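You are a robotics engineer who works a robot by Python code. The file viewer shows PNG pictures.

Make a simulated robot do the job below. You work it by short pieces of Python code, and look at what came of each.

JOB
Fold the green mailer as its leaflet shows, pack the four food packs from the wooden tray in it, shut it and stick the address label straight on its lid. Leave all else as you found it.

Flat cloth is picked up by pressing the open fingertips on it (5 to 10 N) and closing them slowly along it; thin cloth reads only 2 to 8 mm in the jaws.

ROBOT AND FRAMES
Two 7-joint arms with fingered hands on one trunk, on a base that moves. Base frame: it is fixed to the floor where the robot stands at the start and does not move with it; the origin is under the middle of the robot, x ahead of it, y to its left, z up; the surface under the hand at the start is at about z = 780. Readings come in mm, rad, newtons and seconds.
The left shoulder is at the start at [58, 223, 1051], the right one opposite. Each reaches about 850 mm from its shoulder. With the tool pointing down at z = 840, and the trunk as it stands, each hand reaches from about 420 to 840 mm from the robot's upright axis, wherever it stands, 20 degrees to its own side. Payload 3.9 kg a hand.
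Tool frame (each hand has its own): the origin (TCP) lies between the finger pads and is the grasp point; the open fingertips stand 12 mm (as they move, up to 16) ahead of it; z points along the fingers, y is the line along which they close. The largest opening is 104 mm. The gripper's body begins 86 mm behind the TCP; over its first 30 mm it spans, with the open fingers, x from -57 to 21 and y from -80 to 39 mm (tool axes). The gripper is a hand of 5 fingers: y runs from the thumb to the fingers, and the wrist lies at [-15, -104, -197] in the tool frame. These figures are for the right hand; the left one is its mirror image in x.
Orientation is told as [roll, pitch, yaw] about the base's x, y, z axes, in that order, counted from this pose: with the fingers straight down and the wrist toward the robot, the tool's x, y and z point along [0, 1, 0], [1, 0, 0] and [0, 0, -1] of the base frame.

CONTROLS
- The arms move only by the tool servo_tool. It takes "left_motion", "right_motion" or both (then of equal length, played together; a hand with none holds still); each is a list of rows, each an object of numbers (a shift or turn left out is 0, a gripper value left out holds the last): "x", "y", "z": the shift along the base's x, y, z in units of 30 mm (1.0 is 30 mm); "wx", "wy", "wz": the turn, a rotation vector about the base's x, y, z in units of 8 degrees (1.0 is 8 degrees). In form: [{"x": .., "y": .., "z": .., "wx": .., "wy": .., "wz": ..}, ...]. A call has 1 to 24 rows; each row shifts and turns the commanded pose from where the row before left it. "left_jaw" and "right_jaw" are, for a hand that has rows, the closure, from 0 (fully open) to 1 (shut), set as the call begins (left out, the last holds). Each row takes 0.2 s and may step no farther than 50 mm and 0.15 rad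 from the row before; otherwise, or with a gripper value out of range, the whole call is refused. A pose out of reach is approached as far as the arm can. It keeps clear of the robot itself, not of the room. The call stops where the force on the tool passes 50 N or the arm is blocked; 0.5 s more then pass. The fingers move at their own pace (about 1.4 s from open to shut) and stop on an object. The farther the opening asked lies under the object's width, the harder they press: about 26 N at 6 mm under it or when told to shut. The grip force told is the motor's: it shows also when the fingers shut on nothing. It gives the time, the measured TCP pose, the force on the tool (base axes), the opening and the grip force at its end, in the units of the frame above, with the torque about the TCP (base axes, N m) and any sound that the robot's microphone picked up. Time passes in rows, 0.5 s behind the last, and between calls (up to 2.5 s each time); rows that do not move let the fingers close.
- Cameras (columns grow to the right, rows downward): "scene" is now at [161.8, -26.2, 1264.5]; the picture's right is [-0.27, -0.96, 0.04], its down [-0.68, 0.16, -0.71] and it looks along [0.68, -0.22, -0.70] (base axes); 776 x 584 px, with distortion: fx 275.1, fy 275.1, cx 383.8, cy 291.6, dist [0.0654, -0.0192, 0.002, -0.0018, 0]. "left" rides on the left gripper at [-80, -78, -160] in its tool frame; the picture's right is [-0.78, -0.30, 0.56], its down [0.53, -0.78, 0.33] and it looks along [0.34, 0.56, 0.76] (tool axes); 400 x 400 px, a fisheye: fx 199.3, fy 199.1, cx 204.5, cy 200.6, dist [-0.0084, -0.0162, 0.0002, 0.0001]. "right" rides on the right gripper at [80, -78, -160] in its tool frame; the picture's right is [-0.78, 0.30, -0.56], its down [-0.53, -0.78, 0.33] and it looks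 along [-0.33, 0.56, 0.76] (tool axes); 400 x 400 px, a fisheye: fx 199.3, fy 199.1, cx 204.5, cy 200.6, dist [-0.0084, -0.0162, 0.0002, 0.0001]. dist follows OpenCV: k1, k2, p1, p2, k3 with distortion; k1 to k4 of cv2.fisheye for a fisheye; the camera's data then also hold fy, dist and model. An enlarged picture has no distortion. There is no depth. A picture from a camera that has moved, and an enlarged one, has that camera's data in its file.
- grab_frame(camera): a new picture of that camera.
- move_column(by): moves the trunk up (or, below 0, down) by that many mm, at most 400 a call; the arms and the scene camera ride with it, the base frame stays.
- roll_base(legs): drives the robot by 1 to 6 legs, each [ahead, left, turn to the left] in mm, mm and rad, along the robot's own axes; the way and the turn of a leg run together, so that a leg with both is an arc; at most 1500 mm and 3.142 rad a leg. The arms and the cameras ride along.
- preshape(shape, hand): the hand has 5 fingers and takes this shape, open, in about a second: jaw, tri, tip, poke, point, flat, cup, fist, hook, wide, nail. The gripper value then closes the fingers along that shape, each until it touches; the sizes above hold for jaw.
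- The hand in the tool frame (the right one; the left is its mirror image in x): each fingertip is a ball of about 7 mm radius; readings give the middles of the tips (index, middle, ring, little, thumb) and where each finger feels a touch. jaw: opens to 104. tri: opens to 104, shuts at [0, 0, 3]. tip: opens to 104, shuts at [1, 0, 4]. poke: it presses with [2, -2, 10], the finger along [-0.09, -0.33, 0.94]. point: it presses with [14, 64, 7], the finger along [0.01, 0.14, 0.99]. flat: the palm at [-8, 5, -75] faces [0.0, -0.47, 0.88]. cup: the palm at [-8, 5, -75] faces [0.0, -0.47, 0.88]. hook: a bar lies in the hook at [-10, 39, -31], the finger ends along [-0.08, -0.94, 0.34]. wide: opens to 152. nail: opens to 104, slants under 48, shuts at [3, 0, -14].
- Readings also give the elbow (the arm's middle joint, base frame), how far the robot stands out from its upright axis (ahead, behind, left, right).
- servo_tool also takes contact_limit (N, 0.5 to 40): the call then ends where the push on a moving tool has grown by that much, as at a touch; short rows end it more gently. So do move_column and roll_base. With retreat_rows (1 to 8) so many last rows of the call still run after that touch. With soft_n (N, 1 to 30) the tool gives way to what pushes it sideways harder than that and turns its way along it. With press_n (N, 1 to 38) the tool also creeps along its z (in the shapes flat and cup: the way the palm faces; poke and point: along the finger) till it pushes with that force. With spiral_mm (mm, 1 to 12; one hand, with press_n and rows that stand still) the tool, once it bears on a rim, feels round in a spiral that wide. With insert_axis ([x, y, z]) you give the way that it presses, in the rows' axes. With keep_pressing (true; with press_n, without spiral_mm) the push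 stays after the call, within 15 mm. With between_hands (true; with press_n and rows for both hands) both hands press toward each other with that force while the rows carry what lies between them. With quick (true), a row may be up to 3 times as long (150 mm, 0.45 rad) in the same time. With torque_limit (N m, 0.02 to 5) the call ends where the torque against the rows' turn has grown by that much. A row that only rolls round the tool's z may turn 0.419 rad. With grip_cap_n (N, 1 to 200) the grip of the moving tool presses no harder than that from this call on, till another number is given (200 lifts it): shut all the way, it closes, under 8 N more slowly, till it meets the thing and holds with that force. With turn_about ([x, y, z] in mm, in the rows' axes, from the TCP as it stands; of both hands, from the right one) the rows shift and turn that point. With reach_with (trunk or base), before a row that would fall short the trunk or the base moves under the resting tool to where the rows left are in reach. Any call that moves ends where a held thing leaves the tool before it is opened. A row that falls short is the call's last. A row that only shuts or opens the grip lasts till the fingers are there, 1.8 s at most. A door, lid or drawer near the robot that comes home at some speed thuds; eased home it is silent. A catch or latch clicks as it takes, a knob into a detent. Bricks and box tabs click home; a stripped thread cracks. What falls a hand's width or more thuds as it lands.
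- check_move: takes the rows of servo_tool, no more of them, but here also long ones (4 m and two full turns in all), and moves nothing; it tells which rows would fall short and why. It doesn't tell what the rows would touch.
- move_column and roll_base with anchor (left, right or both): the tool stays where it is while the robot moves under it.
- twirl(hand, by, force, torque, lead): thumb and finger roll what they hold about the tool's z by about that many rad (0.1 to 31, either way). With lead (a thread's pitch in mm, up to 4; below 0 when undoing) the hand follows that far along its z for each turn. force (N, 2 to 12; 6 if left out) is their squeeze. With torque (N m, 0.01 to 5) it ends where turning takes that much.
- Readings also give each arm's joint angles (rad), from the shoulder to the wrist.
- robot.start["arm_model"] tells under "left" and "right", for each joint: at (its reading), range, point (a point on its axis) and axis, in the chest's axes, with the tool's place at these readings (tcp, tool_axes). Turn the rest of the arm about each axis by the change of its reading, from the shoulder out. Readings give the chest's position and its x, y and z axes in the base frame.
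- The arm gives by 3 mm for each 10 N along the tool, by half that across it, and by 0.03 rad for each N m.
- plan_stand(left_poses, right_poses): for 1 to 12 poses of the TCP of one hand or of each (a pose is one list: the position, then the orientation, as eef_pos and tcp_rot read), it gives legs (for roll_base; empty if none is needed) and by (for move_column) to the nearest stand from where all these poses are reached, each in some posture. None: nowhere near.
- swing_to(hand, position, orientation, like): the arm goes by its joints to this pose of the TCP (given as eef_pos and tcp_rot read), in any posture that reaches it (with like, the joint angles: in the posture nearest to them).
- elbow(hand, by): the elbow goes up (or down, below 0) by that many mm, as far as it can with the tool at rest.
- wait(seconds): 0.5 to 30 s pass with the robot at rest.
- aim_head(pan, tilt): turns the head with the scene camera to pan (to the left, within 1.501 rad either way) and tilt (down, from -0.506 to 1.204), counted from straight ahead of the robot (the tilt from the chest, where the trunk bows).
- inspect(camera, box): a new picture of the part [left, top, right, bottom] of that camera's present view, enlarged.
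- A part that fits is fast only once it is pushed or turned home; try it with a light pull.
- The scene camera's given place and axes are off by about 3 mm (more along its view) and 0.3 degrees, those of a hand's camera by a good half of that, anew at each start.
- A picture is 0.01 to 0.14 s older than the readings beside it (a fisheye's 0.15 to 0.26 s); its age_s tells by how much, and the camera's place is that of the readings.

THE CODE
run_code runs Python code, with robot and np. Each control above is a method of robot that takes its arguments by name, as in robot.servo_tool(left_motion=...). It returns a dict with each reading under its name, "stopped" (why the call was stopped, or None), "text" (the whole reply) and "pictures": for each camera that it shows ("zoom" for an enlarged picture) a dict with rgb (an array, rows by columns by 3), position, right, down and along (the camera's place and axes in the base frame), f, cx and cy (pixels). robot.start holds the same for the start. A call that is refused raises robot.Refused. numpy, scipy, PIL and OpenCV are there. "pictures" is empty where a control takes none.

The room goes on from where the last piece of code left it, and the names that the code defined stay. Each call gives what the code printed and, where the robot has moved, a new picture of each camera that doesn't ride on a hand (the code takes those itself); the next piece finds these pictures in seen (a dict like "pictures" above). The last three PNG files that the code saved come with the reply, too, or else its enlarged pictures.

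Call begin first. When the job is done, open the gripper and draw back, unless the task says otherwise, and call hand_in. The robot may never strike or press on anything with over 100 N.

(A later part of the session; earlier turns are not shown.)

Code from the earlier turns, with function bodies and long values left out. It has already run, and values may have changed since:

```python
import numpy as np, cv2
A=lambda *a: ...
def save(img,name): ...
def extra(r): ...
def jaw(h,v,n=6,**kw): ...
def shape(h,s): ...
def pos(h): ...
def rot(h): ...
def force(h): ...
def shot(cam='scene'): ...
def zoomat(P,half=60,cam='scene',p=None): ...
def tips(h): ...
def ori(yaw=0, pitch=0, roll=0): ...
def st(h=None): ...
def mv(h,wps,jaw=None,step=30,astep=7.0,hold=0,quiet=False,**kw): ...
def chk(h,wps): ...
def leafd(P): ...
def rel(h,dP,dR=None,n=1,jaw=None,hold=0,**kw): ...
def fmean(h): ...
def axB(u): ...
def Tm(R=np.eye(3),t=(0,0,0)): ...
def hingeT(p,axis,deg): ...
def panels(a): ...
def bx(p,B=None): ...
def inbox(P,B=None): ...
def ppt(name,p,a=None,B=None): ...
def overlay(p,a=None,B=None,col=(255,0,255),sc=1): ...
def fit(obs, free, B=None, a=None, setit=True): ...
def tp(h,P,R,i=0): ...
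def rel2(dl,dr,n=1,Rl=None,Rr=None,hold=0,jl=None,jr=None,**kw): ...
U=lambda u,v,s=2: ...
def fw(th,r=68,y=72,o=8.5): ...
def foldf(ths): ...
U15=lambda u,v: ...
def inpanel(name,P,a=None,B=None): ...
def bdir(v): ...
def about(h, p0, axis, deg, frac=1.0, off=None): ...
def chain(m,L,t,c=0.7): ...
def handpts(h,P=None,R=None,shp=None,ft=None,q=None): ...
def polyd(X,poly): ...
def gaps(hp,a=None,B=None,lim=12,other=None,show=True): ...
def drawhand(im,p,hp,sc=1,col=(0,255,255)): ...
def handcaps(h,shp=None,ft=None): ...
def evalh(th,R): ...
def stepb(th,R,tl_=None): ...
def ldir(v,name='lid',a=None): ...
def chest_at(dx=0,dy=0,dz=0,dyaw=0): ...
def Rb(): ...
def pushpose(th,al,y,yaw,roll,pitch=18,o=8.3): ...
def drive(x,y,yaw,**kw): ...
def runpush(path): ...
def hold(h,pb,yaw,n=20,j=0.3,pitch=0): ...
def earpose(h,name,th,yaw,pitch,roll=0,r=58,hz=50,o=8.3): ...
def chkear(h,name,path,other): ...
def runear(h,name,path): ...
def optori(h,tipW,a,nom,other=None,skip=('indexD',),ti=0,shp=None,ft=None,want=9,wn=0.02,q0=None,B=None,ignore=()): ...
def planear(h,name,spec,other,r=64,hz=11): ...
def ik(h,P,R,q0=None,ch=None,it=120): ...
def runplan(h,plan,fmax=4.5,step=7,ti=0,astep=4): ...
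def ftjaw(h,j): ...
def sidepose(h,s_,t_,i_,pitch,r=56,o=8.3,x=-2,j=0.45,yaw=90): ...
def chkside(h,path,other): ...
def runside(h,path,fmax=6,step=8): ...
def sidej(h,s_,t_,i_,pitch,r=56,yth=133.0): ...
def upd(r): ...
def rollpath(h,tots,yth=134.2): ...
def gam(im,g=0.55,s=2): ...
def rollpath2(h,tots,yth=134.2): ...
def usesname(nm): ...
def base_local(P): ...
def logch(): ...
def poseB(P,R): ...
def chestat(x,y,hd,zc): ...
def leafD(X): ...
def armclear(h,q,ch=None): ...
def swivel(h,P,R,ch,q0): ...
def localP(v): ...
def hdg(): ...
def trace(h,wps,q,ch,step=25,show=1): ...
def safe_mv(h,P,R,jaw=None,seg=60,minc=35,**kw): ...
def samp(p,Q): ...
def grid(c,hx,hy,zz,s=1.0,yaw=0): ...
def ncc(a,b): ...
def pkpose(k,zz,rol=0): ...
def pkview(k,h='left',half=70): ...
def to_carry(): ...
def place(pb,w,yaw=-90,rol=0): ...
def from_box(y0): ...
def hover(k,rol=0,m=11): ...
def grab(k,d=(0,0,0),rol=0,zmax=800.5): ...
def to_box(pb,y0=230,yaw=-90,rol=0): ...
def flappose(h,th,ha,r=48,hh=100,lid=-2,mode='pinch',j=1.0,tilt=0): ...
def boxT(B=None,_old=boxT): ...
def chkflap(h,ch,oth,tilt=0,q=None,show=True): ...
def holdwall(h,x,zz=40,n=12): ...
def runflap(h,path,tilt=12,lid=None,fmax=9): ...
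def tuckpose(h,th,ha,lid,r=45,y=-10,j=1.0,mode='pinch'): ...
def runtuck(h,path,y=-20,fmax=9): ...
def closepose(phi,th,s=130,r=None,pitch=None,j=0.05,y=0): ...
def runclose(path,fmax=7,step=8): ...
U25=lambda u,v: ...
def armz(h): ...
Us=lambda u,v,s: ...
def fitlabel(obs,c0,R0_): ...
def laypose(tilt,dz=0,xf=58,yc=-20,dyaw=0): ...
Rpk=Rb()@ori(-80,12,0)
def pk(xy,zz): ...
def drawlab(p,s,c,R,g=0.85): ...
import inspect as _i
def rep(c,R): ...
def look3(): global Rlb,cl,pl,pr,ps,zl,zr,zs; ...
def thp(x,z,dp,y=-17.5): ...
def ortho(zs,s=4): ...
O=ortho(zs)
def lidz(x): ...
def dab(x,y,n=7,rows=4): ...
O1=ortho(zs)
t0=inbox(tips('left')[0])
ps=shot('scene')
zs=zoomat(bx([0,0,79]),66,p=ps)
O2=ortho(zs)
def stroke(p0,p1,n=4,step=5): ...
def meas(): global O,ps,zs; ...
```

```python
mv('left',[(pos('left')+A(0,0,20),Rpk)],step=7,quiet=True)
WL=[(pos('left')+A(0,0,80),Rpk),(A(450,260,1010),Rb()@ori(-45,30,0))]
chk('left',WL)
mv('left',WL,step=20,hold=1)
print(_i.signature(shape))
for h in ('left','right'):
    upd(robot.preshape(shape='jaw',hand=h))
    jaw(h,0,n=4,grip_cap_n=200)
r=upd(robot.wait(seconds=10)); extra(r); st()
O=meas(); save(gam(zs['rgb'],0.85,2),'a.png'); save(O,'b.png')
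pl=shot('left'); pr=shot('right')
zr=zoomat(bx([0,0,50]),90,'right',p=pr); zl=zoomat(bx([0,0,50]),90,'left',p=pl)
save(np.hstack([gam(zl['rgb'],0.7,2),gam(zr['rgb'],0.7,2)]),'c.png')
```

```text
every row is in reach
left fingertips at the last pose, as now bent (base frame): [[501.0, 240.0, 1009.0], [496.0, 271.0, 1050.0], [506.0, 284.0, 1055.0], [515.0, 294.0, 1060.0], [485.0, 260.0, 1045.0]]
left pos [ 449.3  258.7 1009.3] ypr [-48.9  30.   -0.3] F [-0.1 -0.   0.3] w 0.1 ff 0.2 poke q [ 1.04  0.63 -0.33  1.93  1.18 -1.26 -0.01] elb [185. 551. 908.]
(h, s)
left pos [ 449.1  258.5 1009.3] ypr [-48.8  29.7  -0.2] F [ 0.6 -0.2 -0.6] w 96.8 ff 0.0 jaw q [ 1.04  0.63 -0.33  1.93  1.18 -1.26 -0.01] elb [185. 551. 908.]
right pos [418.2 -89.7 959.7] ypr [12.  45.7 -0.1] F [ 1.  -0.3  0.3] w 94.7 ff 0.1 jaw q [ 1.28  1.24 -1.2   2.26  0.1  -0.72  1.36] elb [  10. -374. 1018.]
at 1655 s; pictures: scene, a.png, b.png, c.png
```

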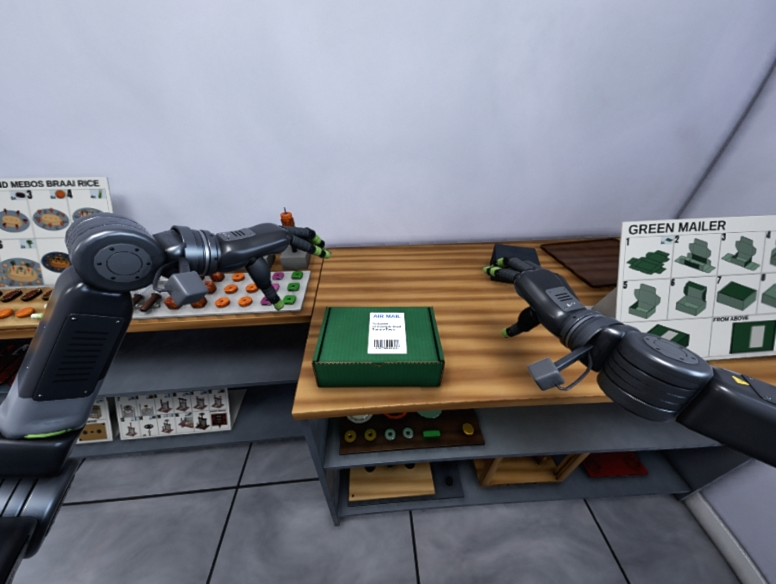

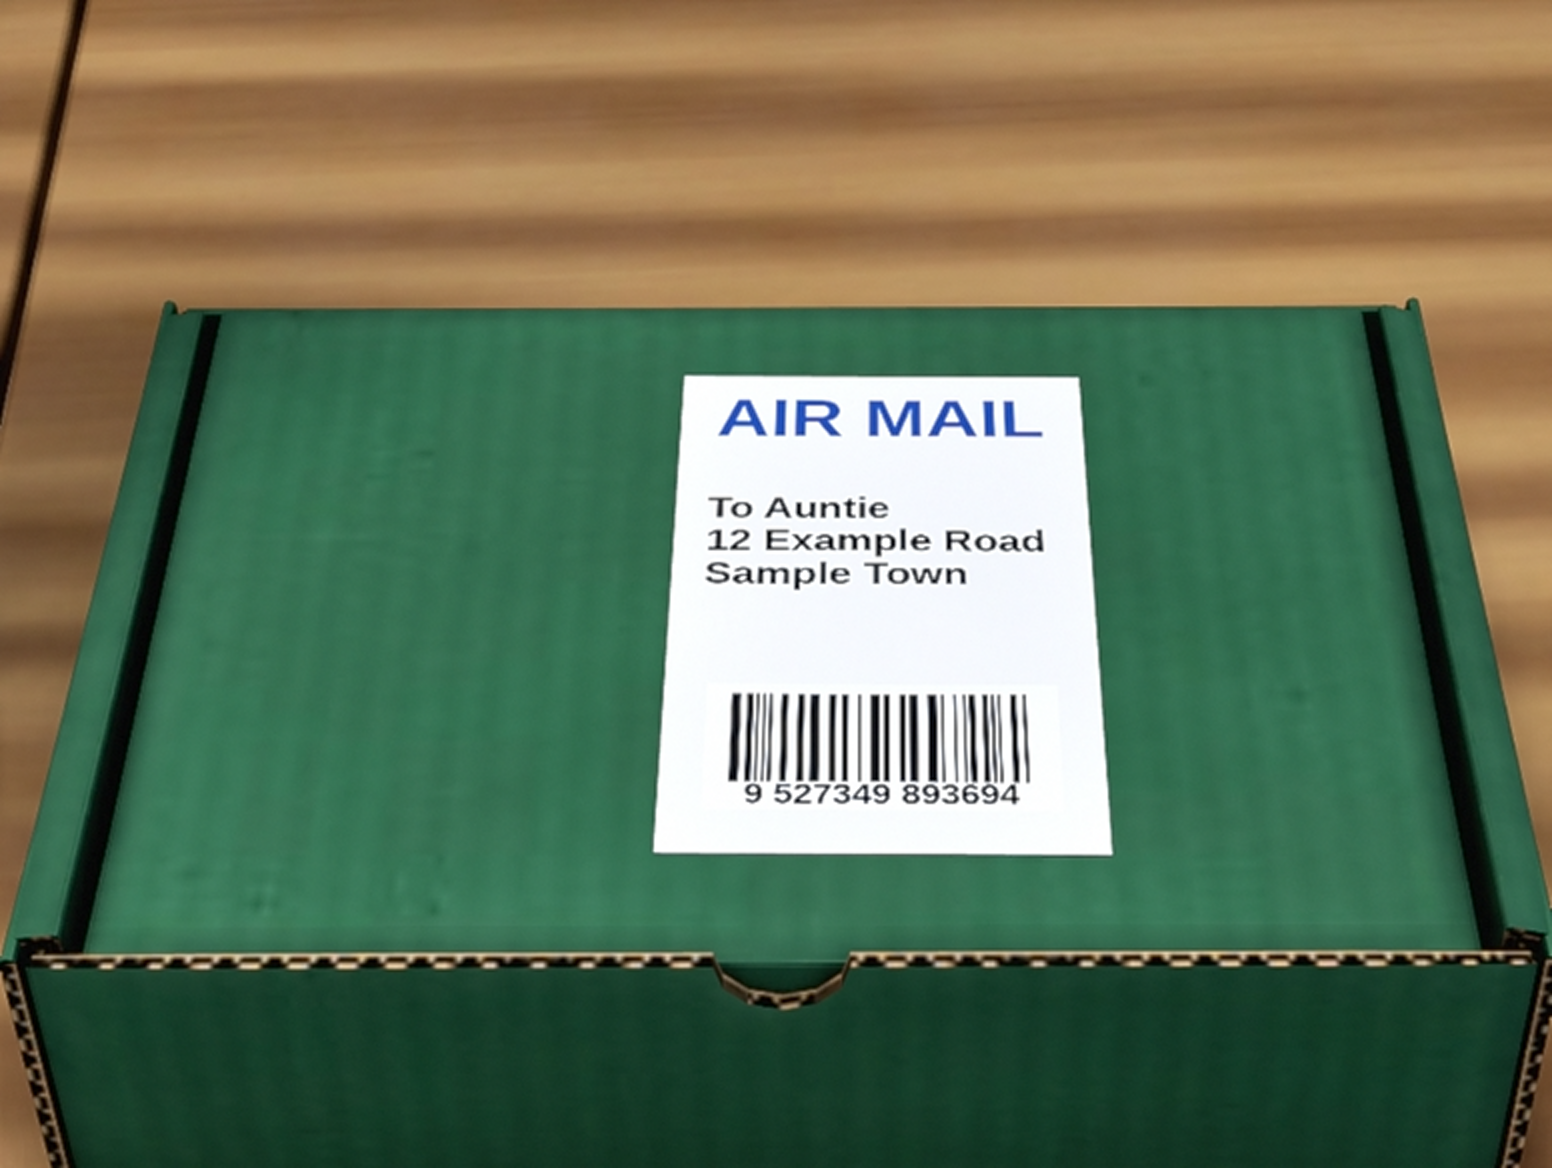

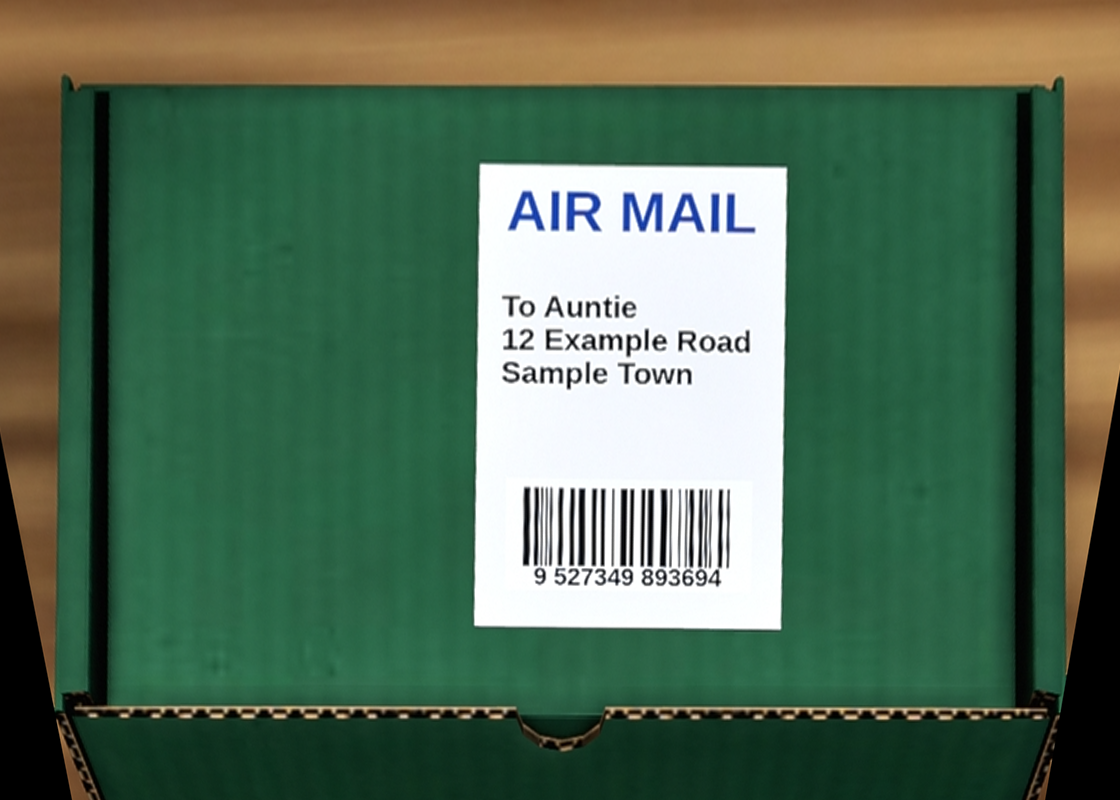

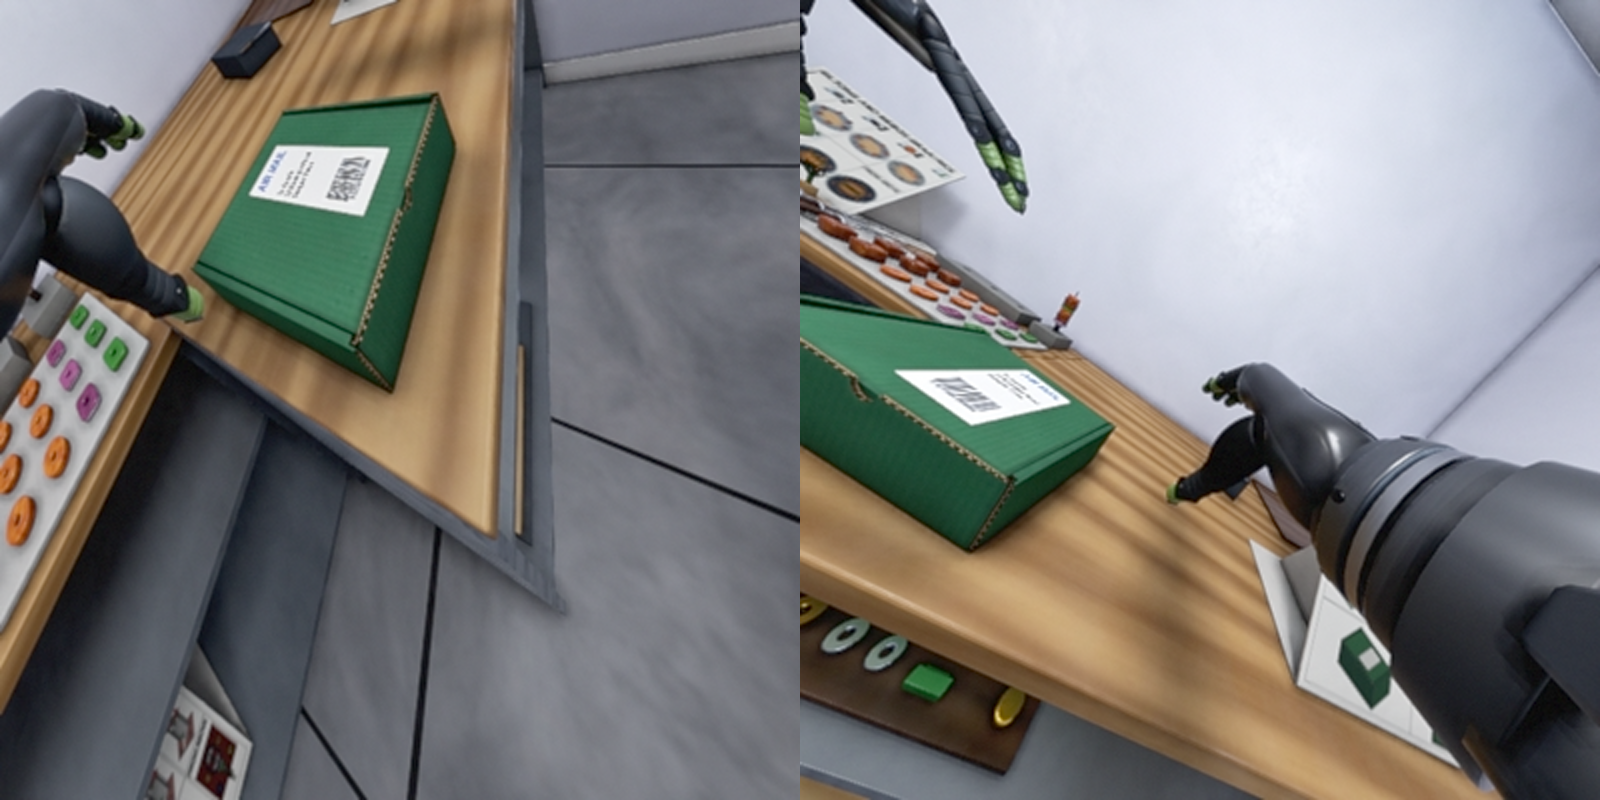

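```python
mv('right',[(pos('right')+A(0,0,50),rot('right'))],step=15,quiet=True)
r=upd(robot.roll_base(legs=[[-110,0,0]])); print(r['stopped']); extra(r); st()
robot.aim_head(pan=-0.3,tilt=0.5)
r=upd(robot.wait(seconds=5))
p=shot('scene'); zs=zoomat(bx([0,0,60]),75,p=p); save(gam(zs['rgb'],0.85,2),'a.png')
z2=zoomat(A(720,-450,820),120,p=p); save(gam(z2['rgb'],0.85,2),'b.png')
save(robot.start['pictures']['scene']['rgb'],'c.png')
```

```text
None
left pos [ 342.2  266.7 1008.4] ypr [-48.8  29.9  -0.1] F [-0.5  0.2 -0.6] w 96.8 ff 0.1 jaw q [ 1.04  0.63 -0.33  1.93  1.18 -1.26 -0.01] elb [ 75. 557. 905.]
right pos [ 310.9  -82.1 1009.3] ypr [12.  45.6 -0.1] F [ 1.1 -0.8 -0.2] w 94.7 ff 0.2 jaw q [ 1.42  1.24 -1.17  2.26  0.34 -0.76  1.22] elb [ -93. -370. 1032.]
at 1669 s; pictures: scene, a.png, b.png, c.png
```

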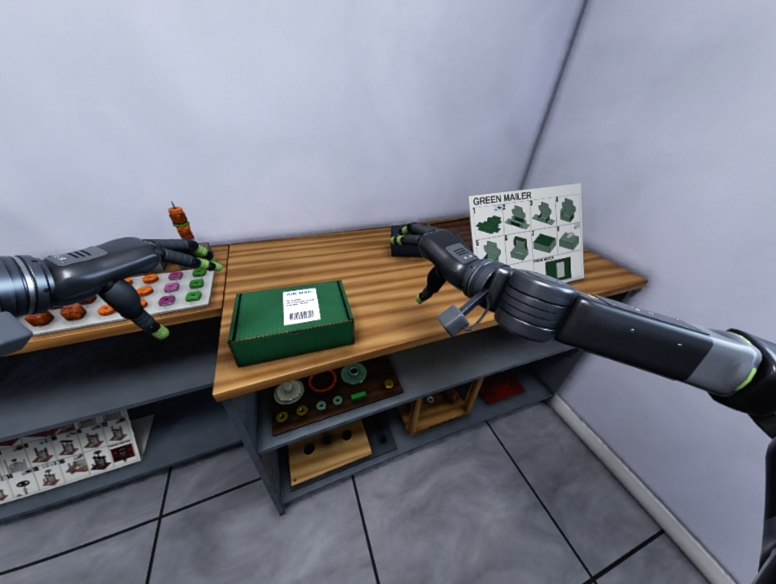

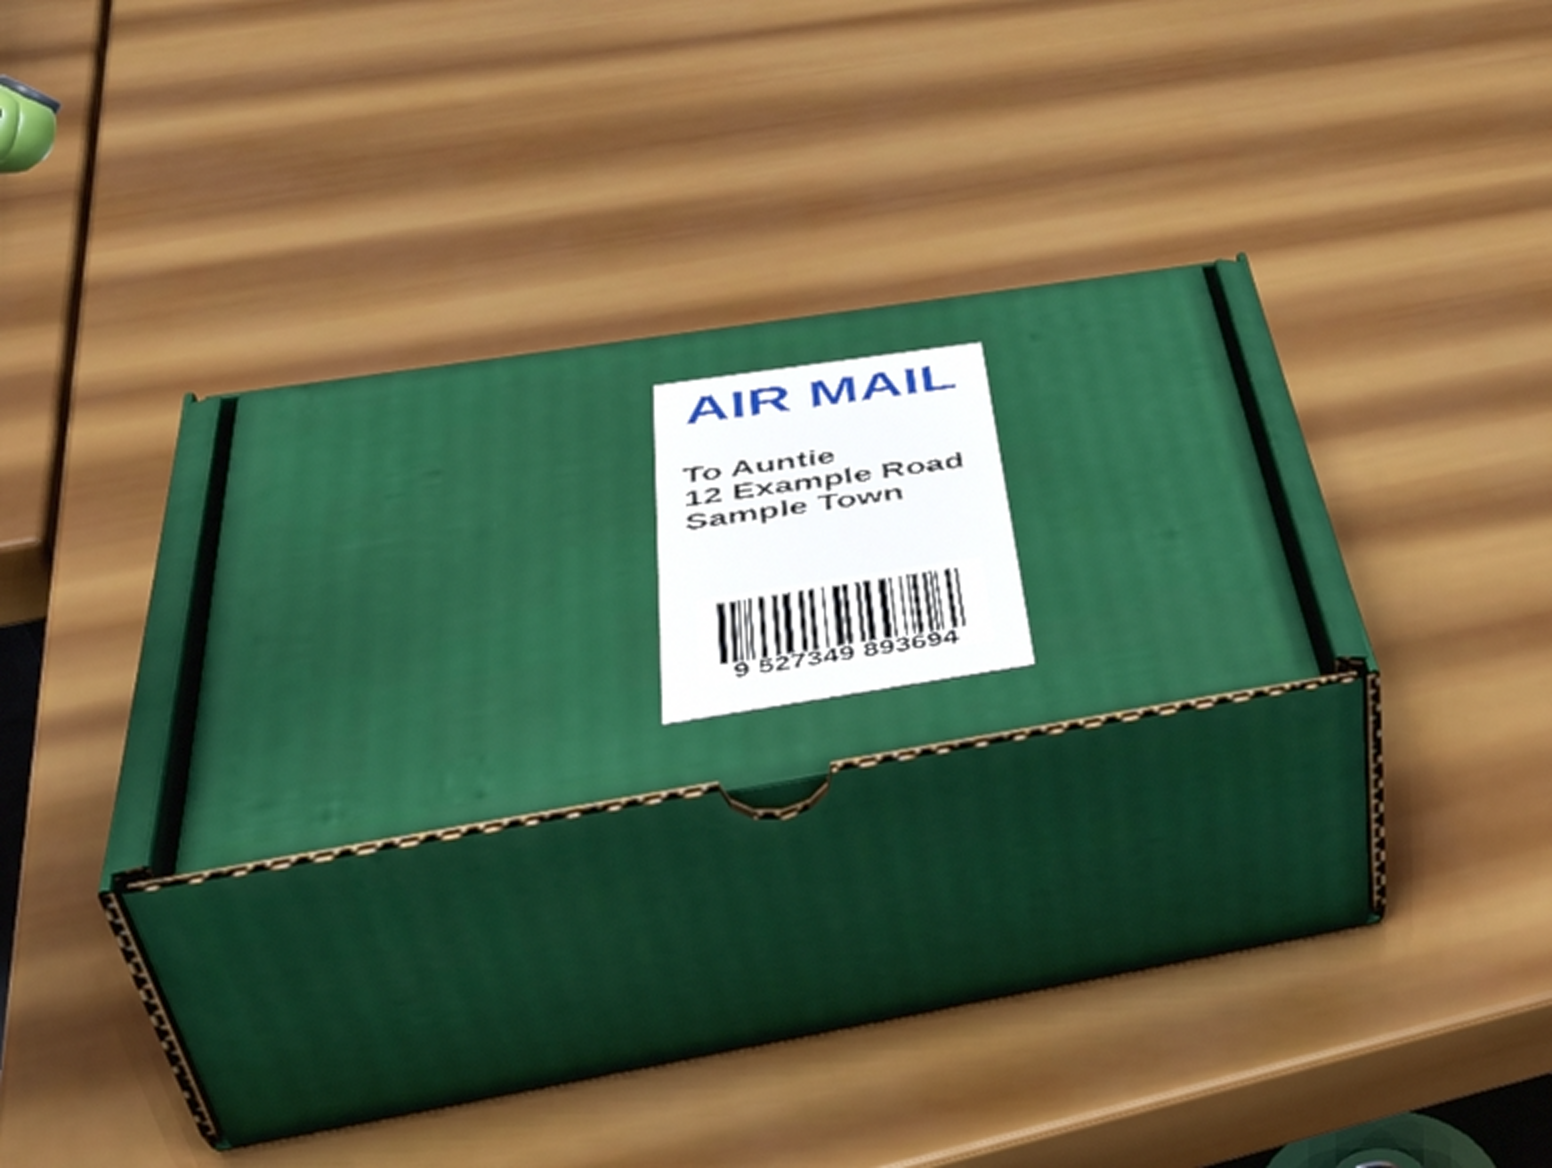

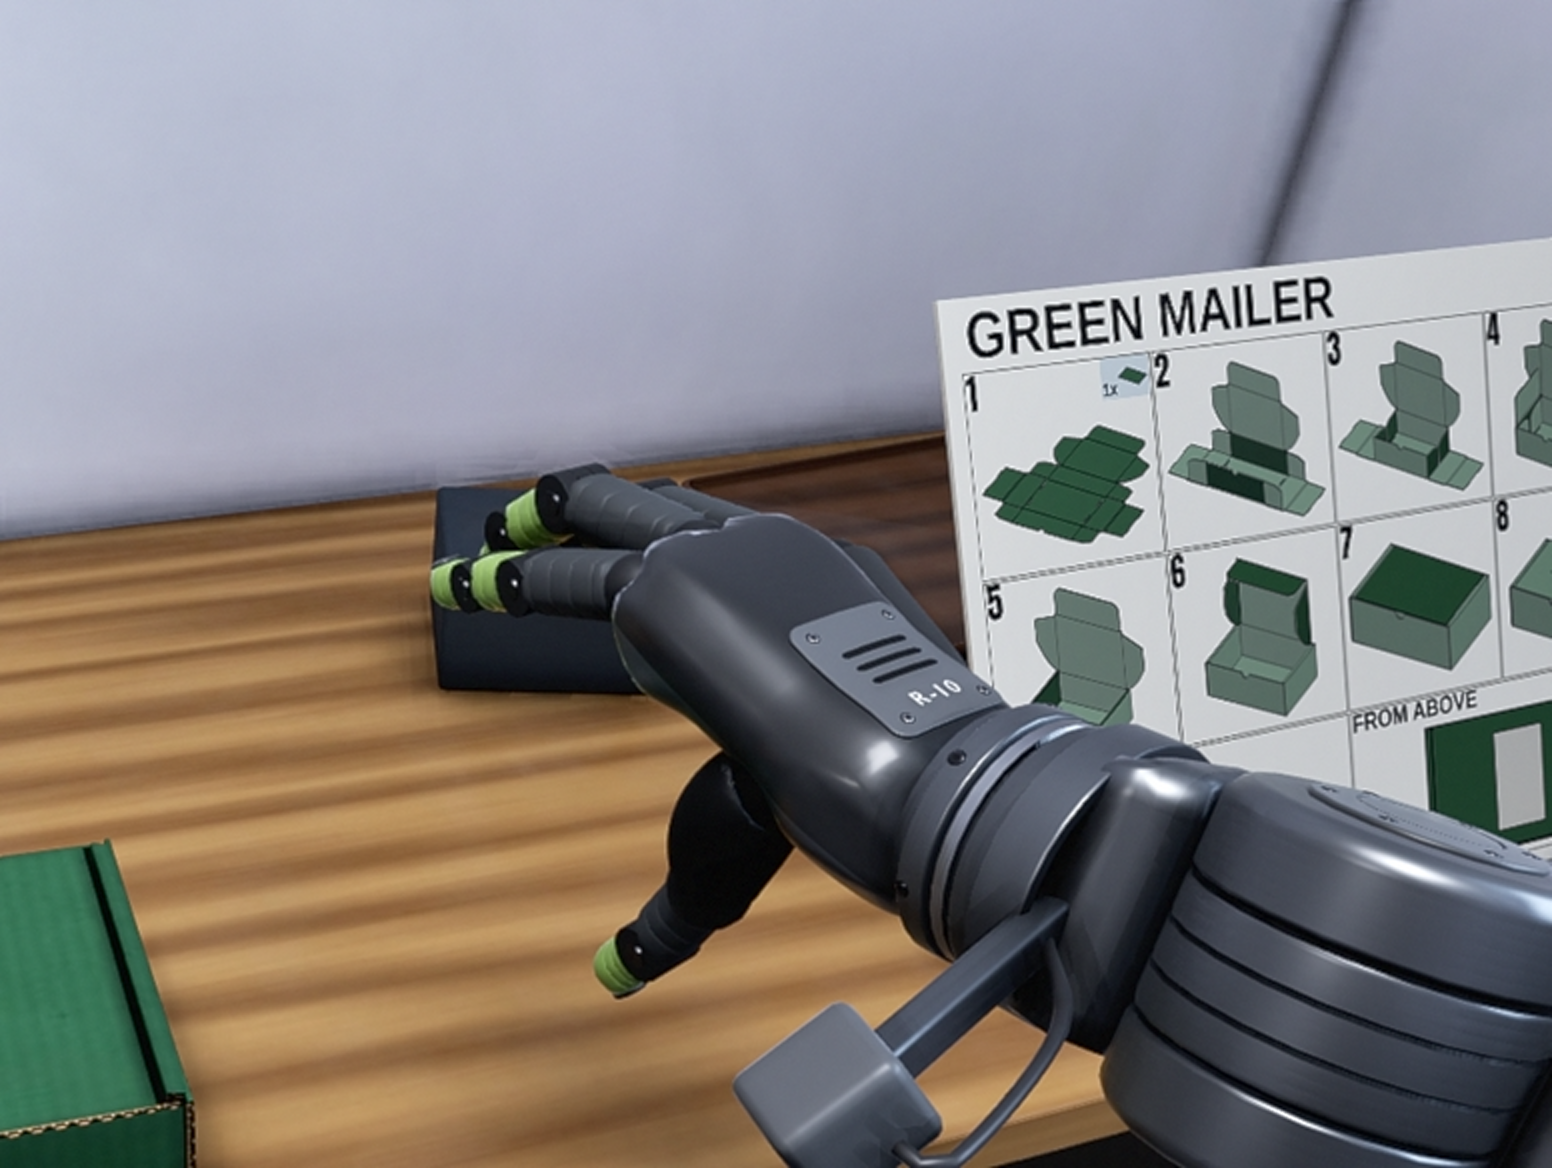

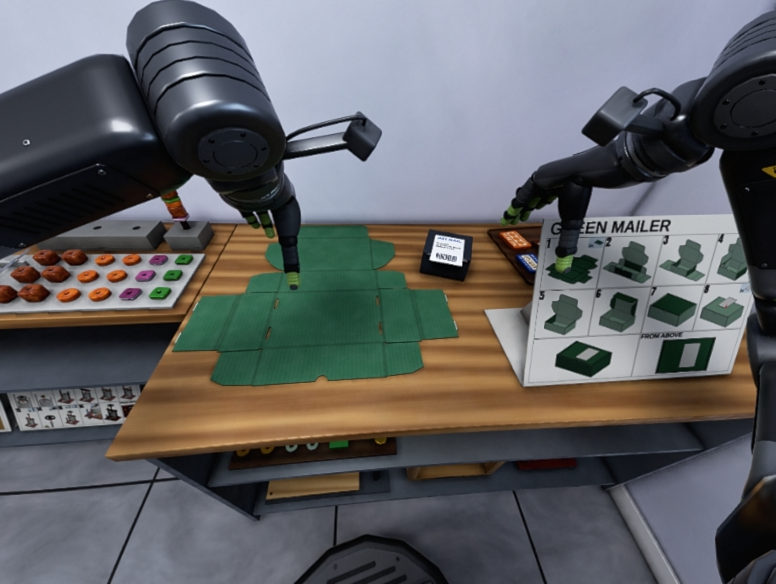

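Request:
hand_in()

```text
Handed in.
```

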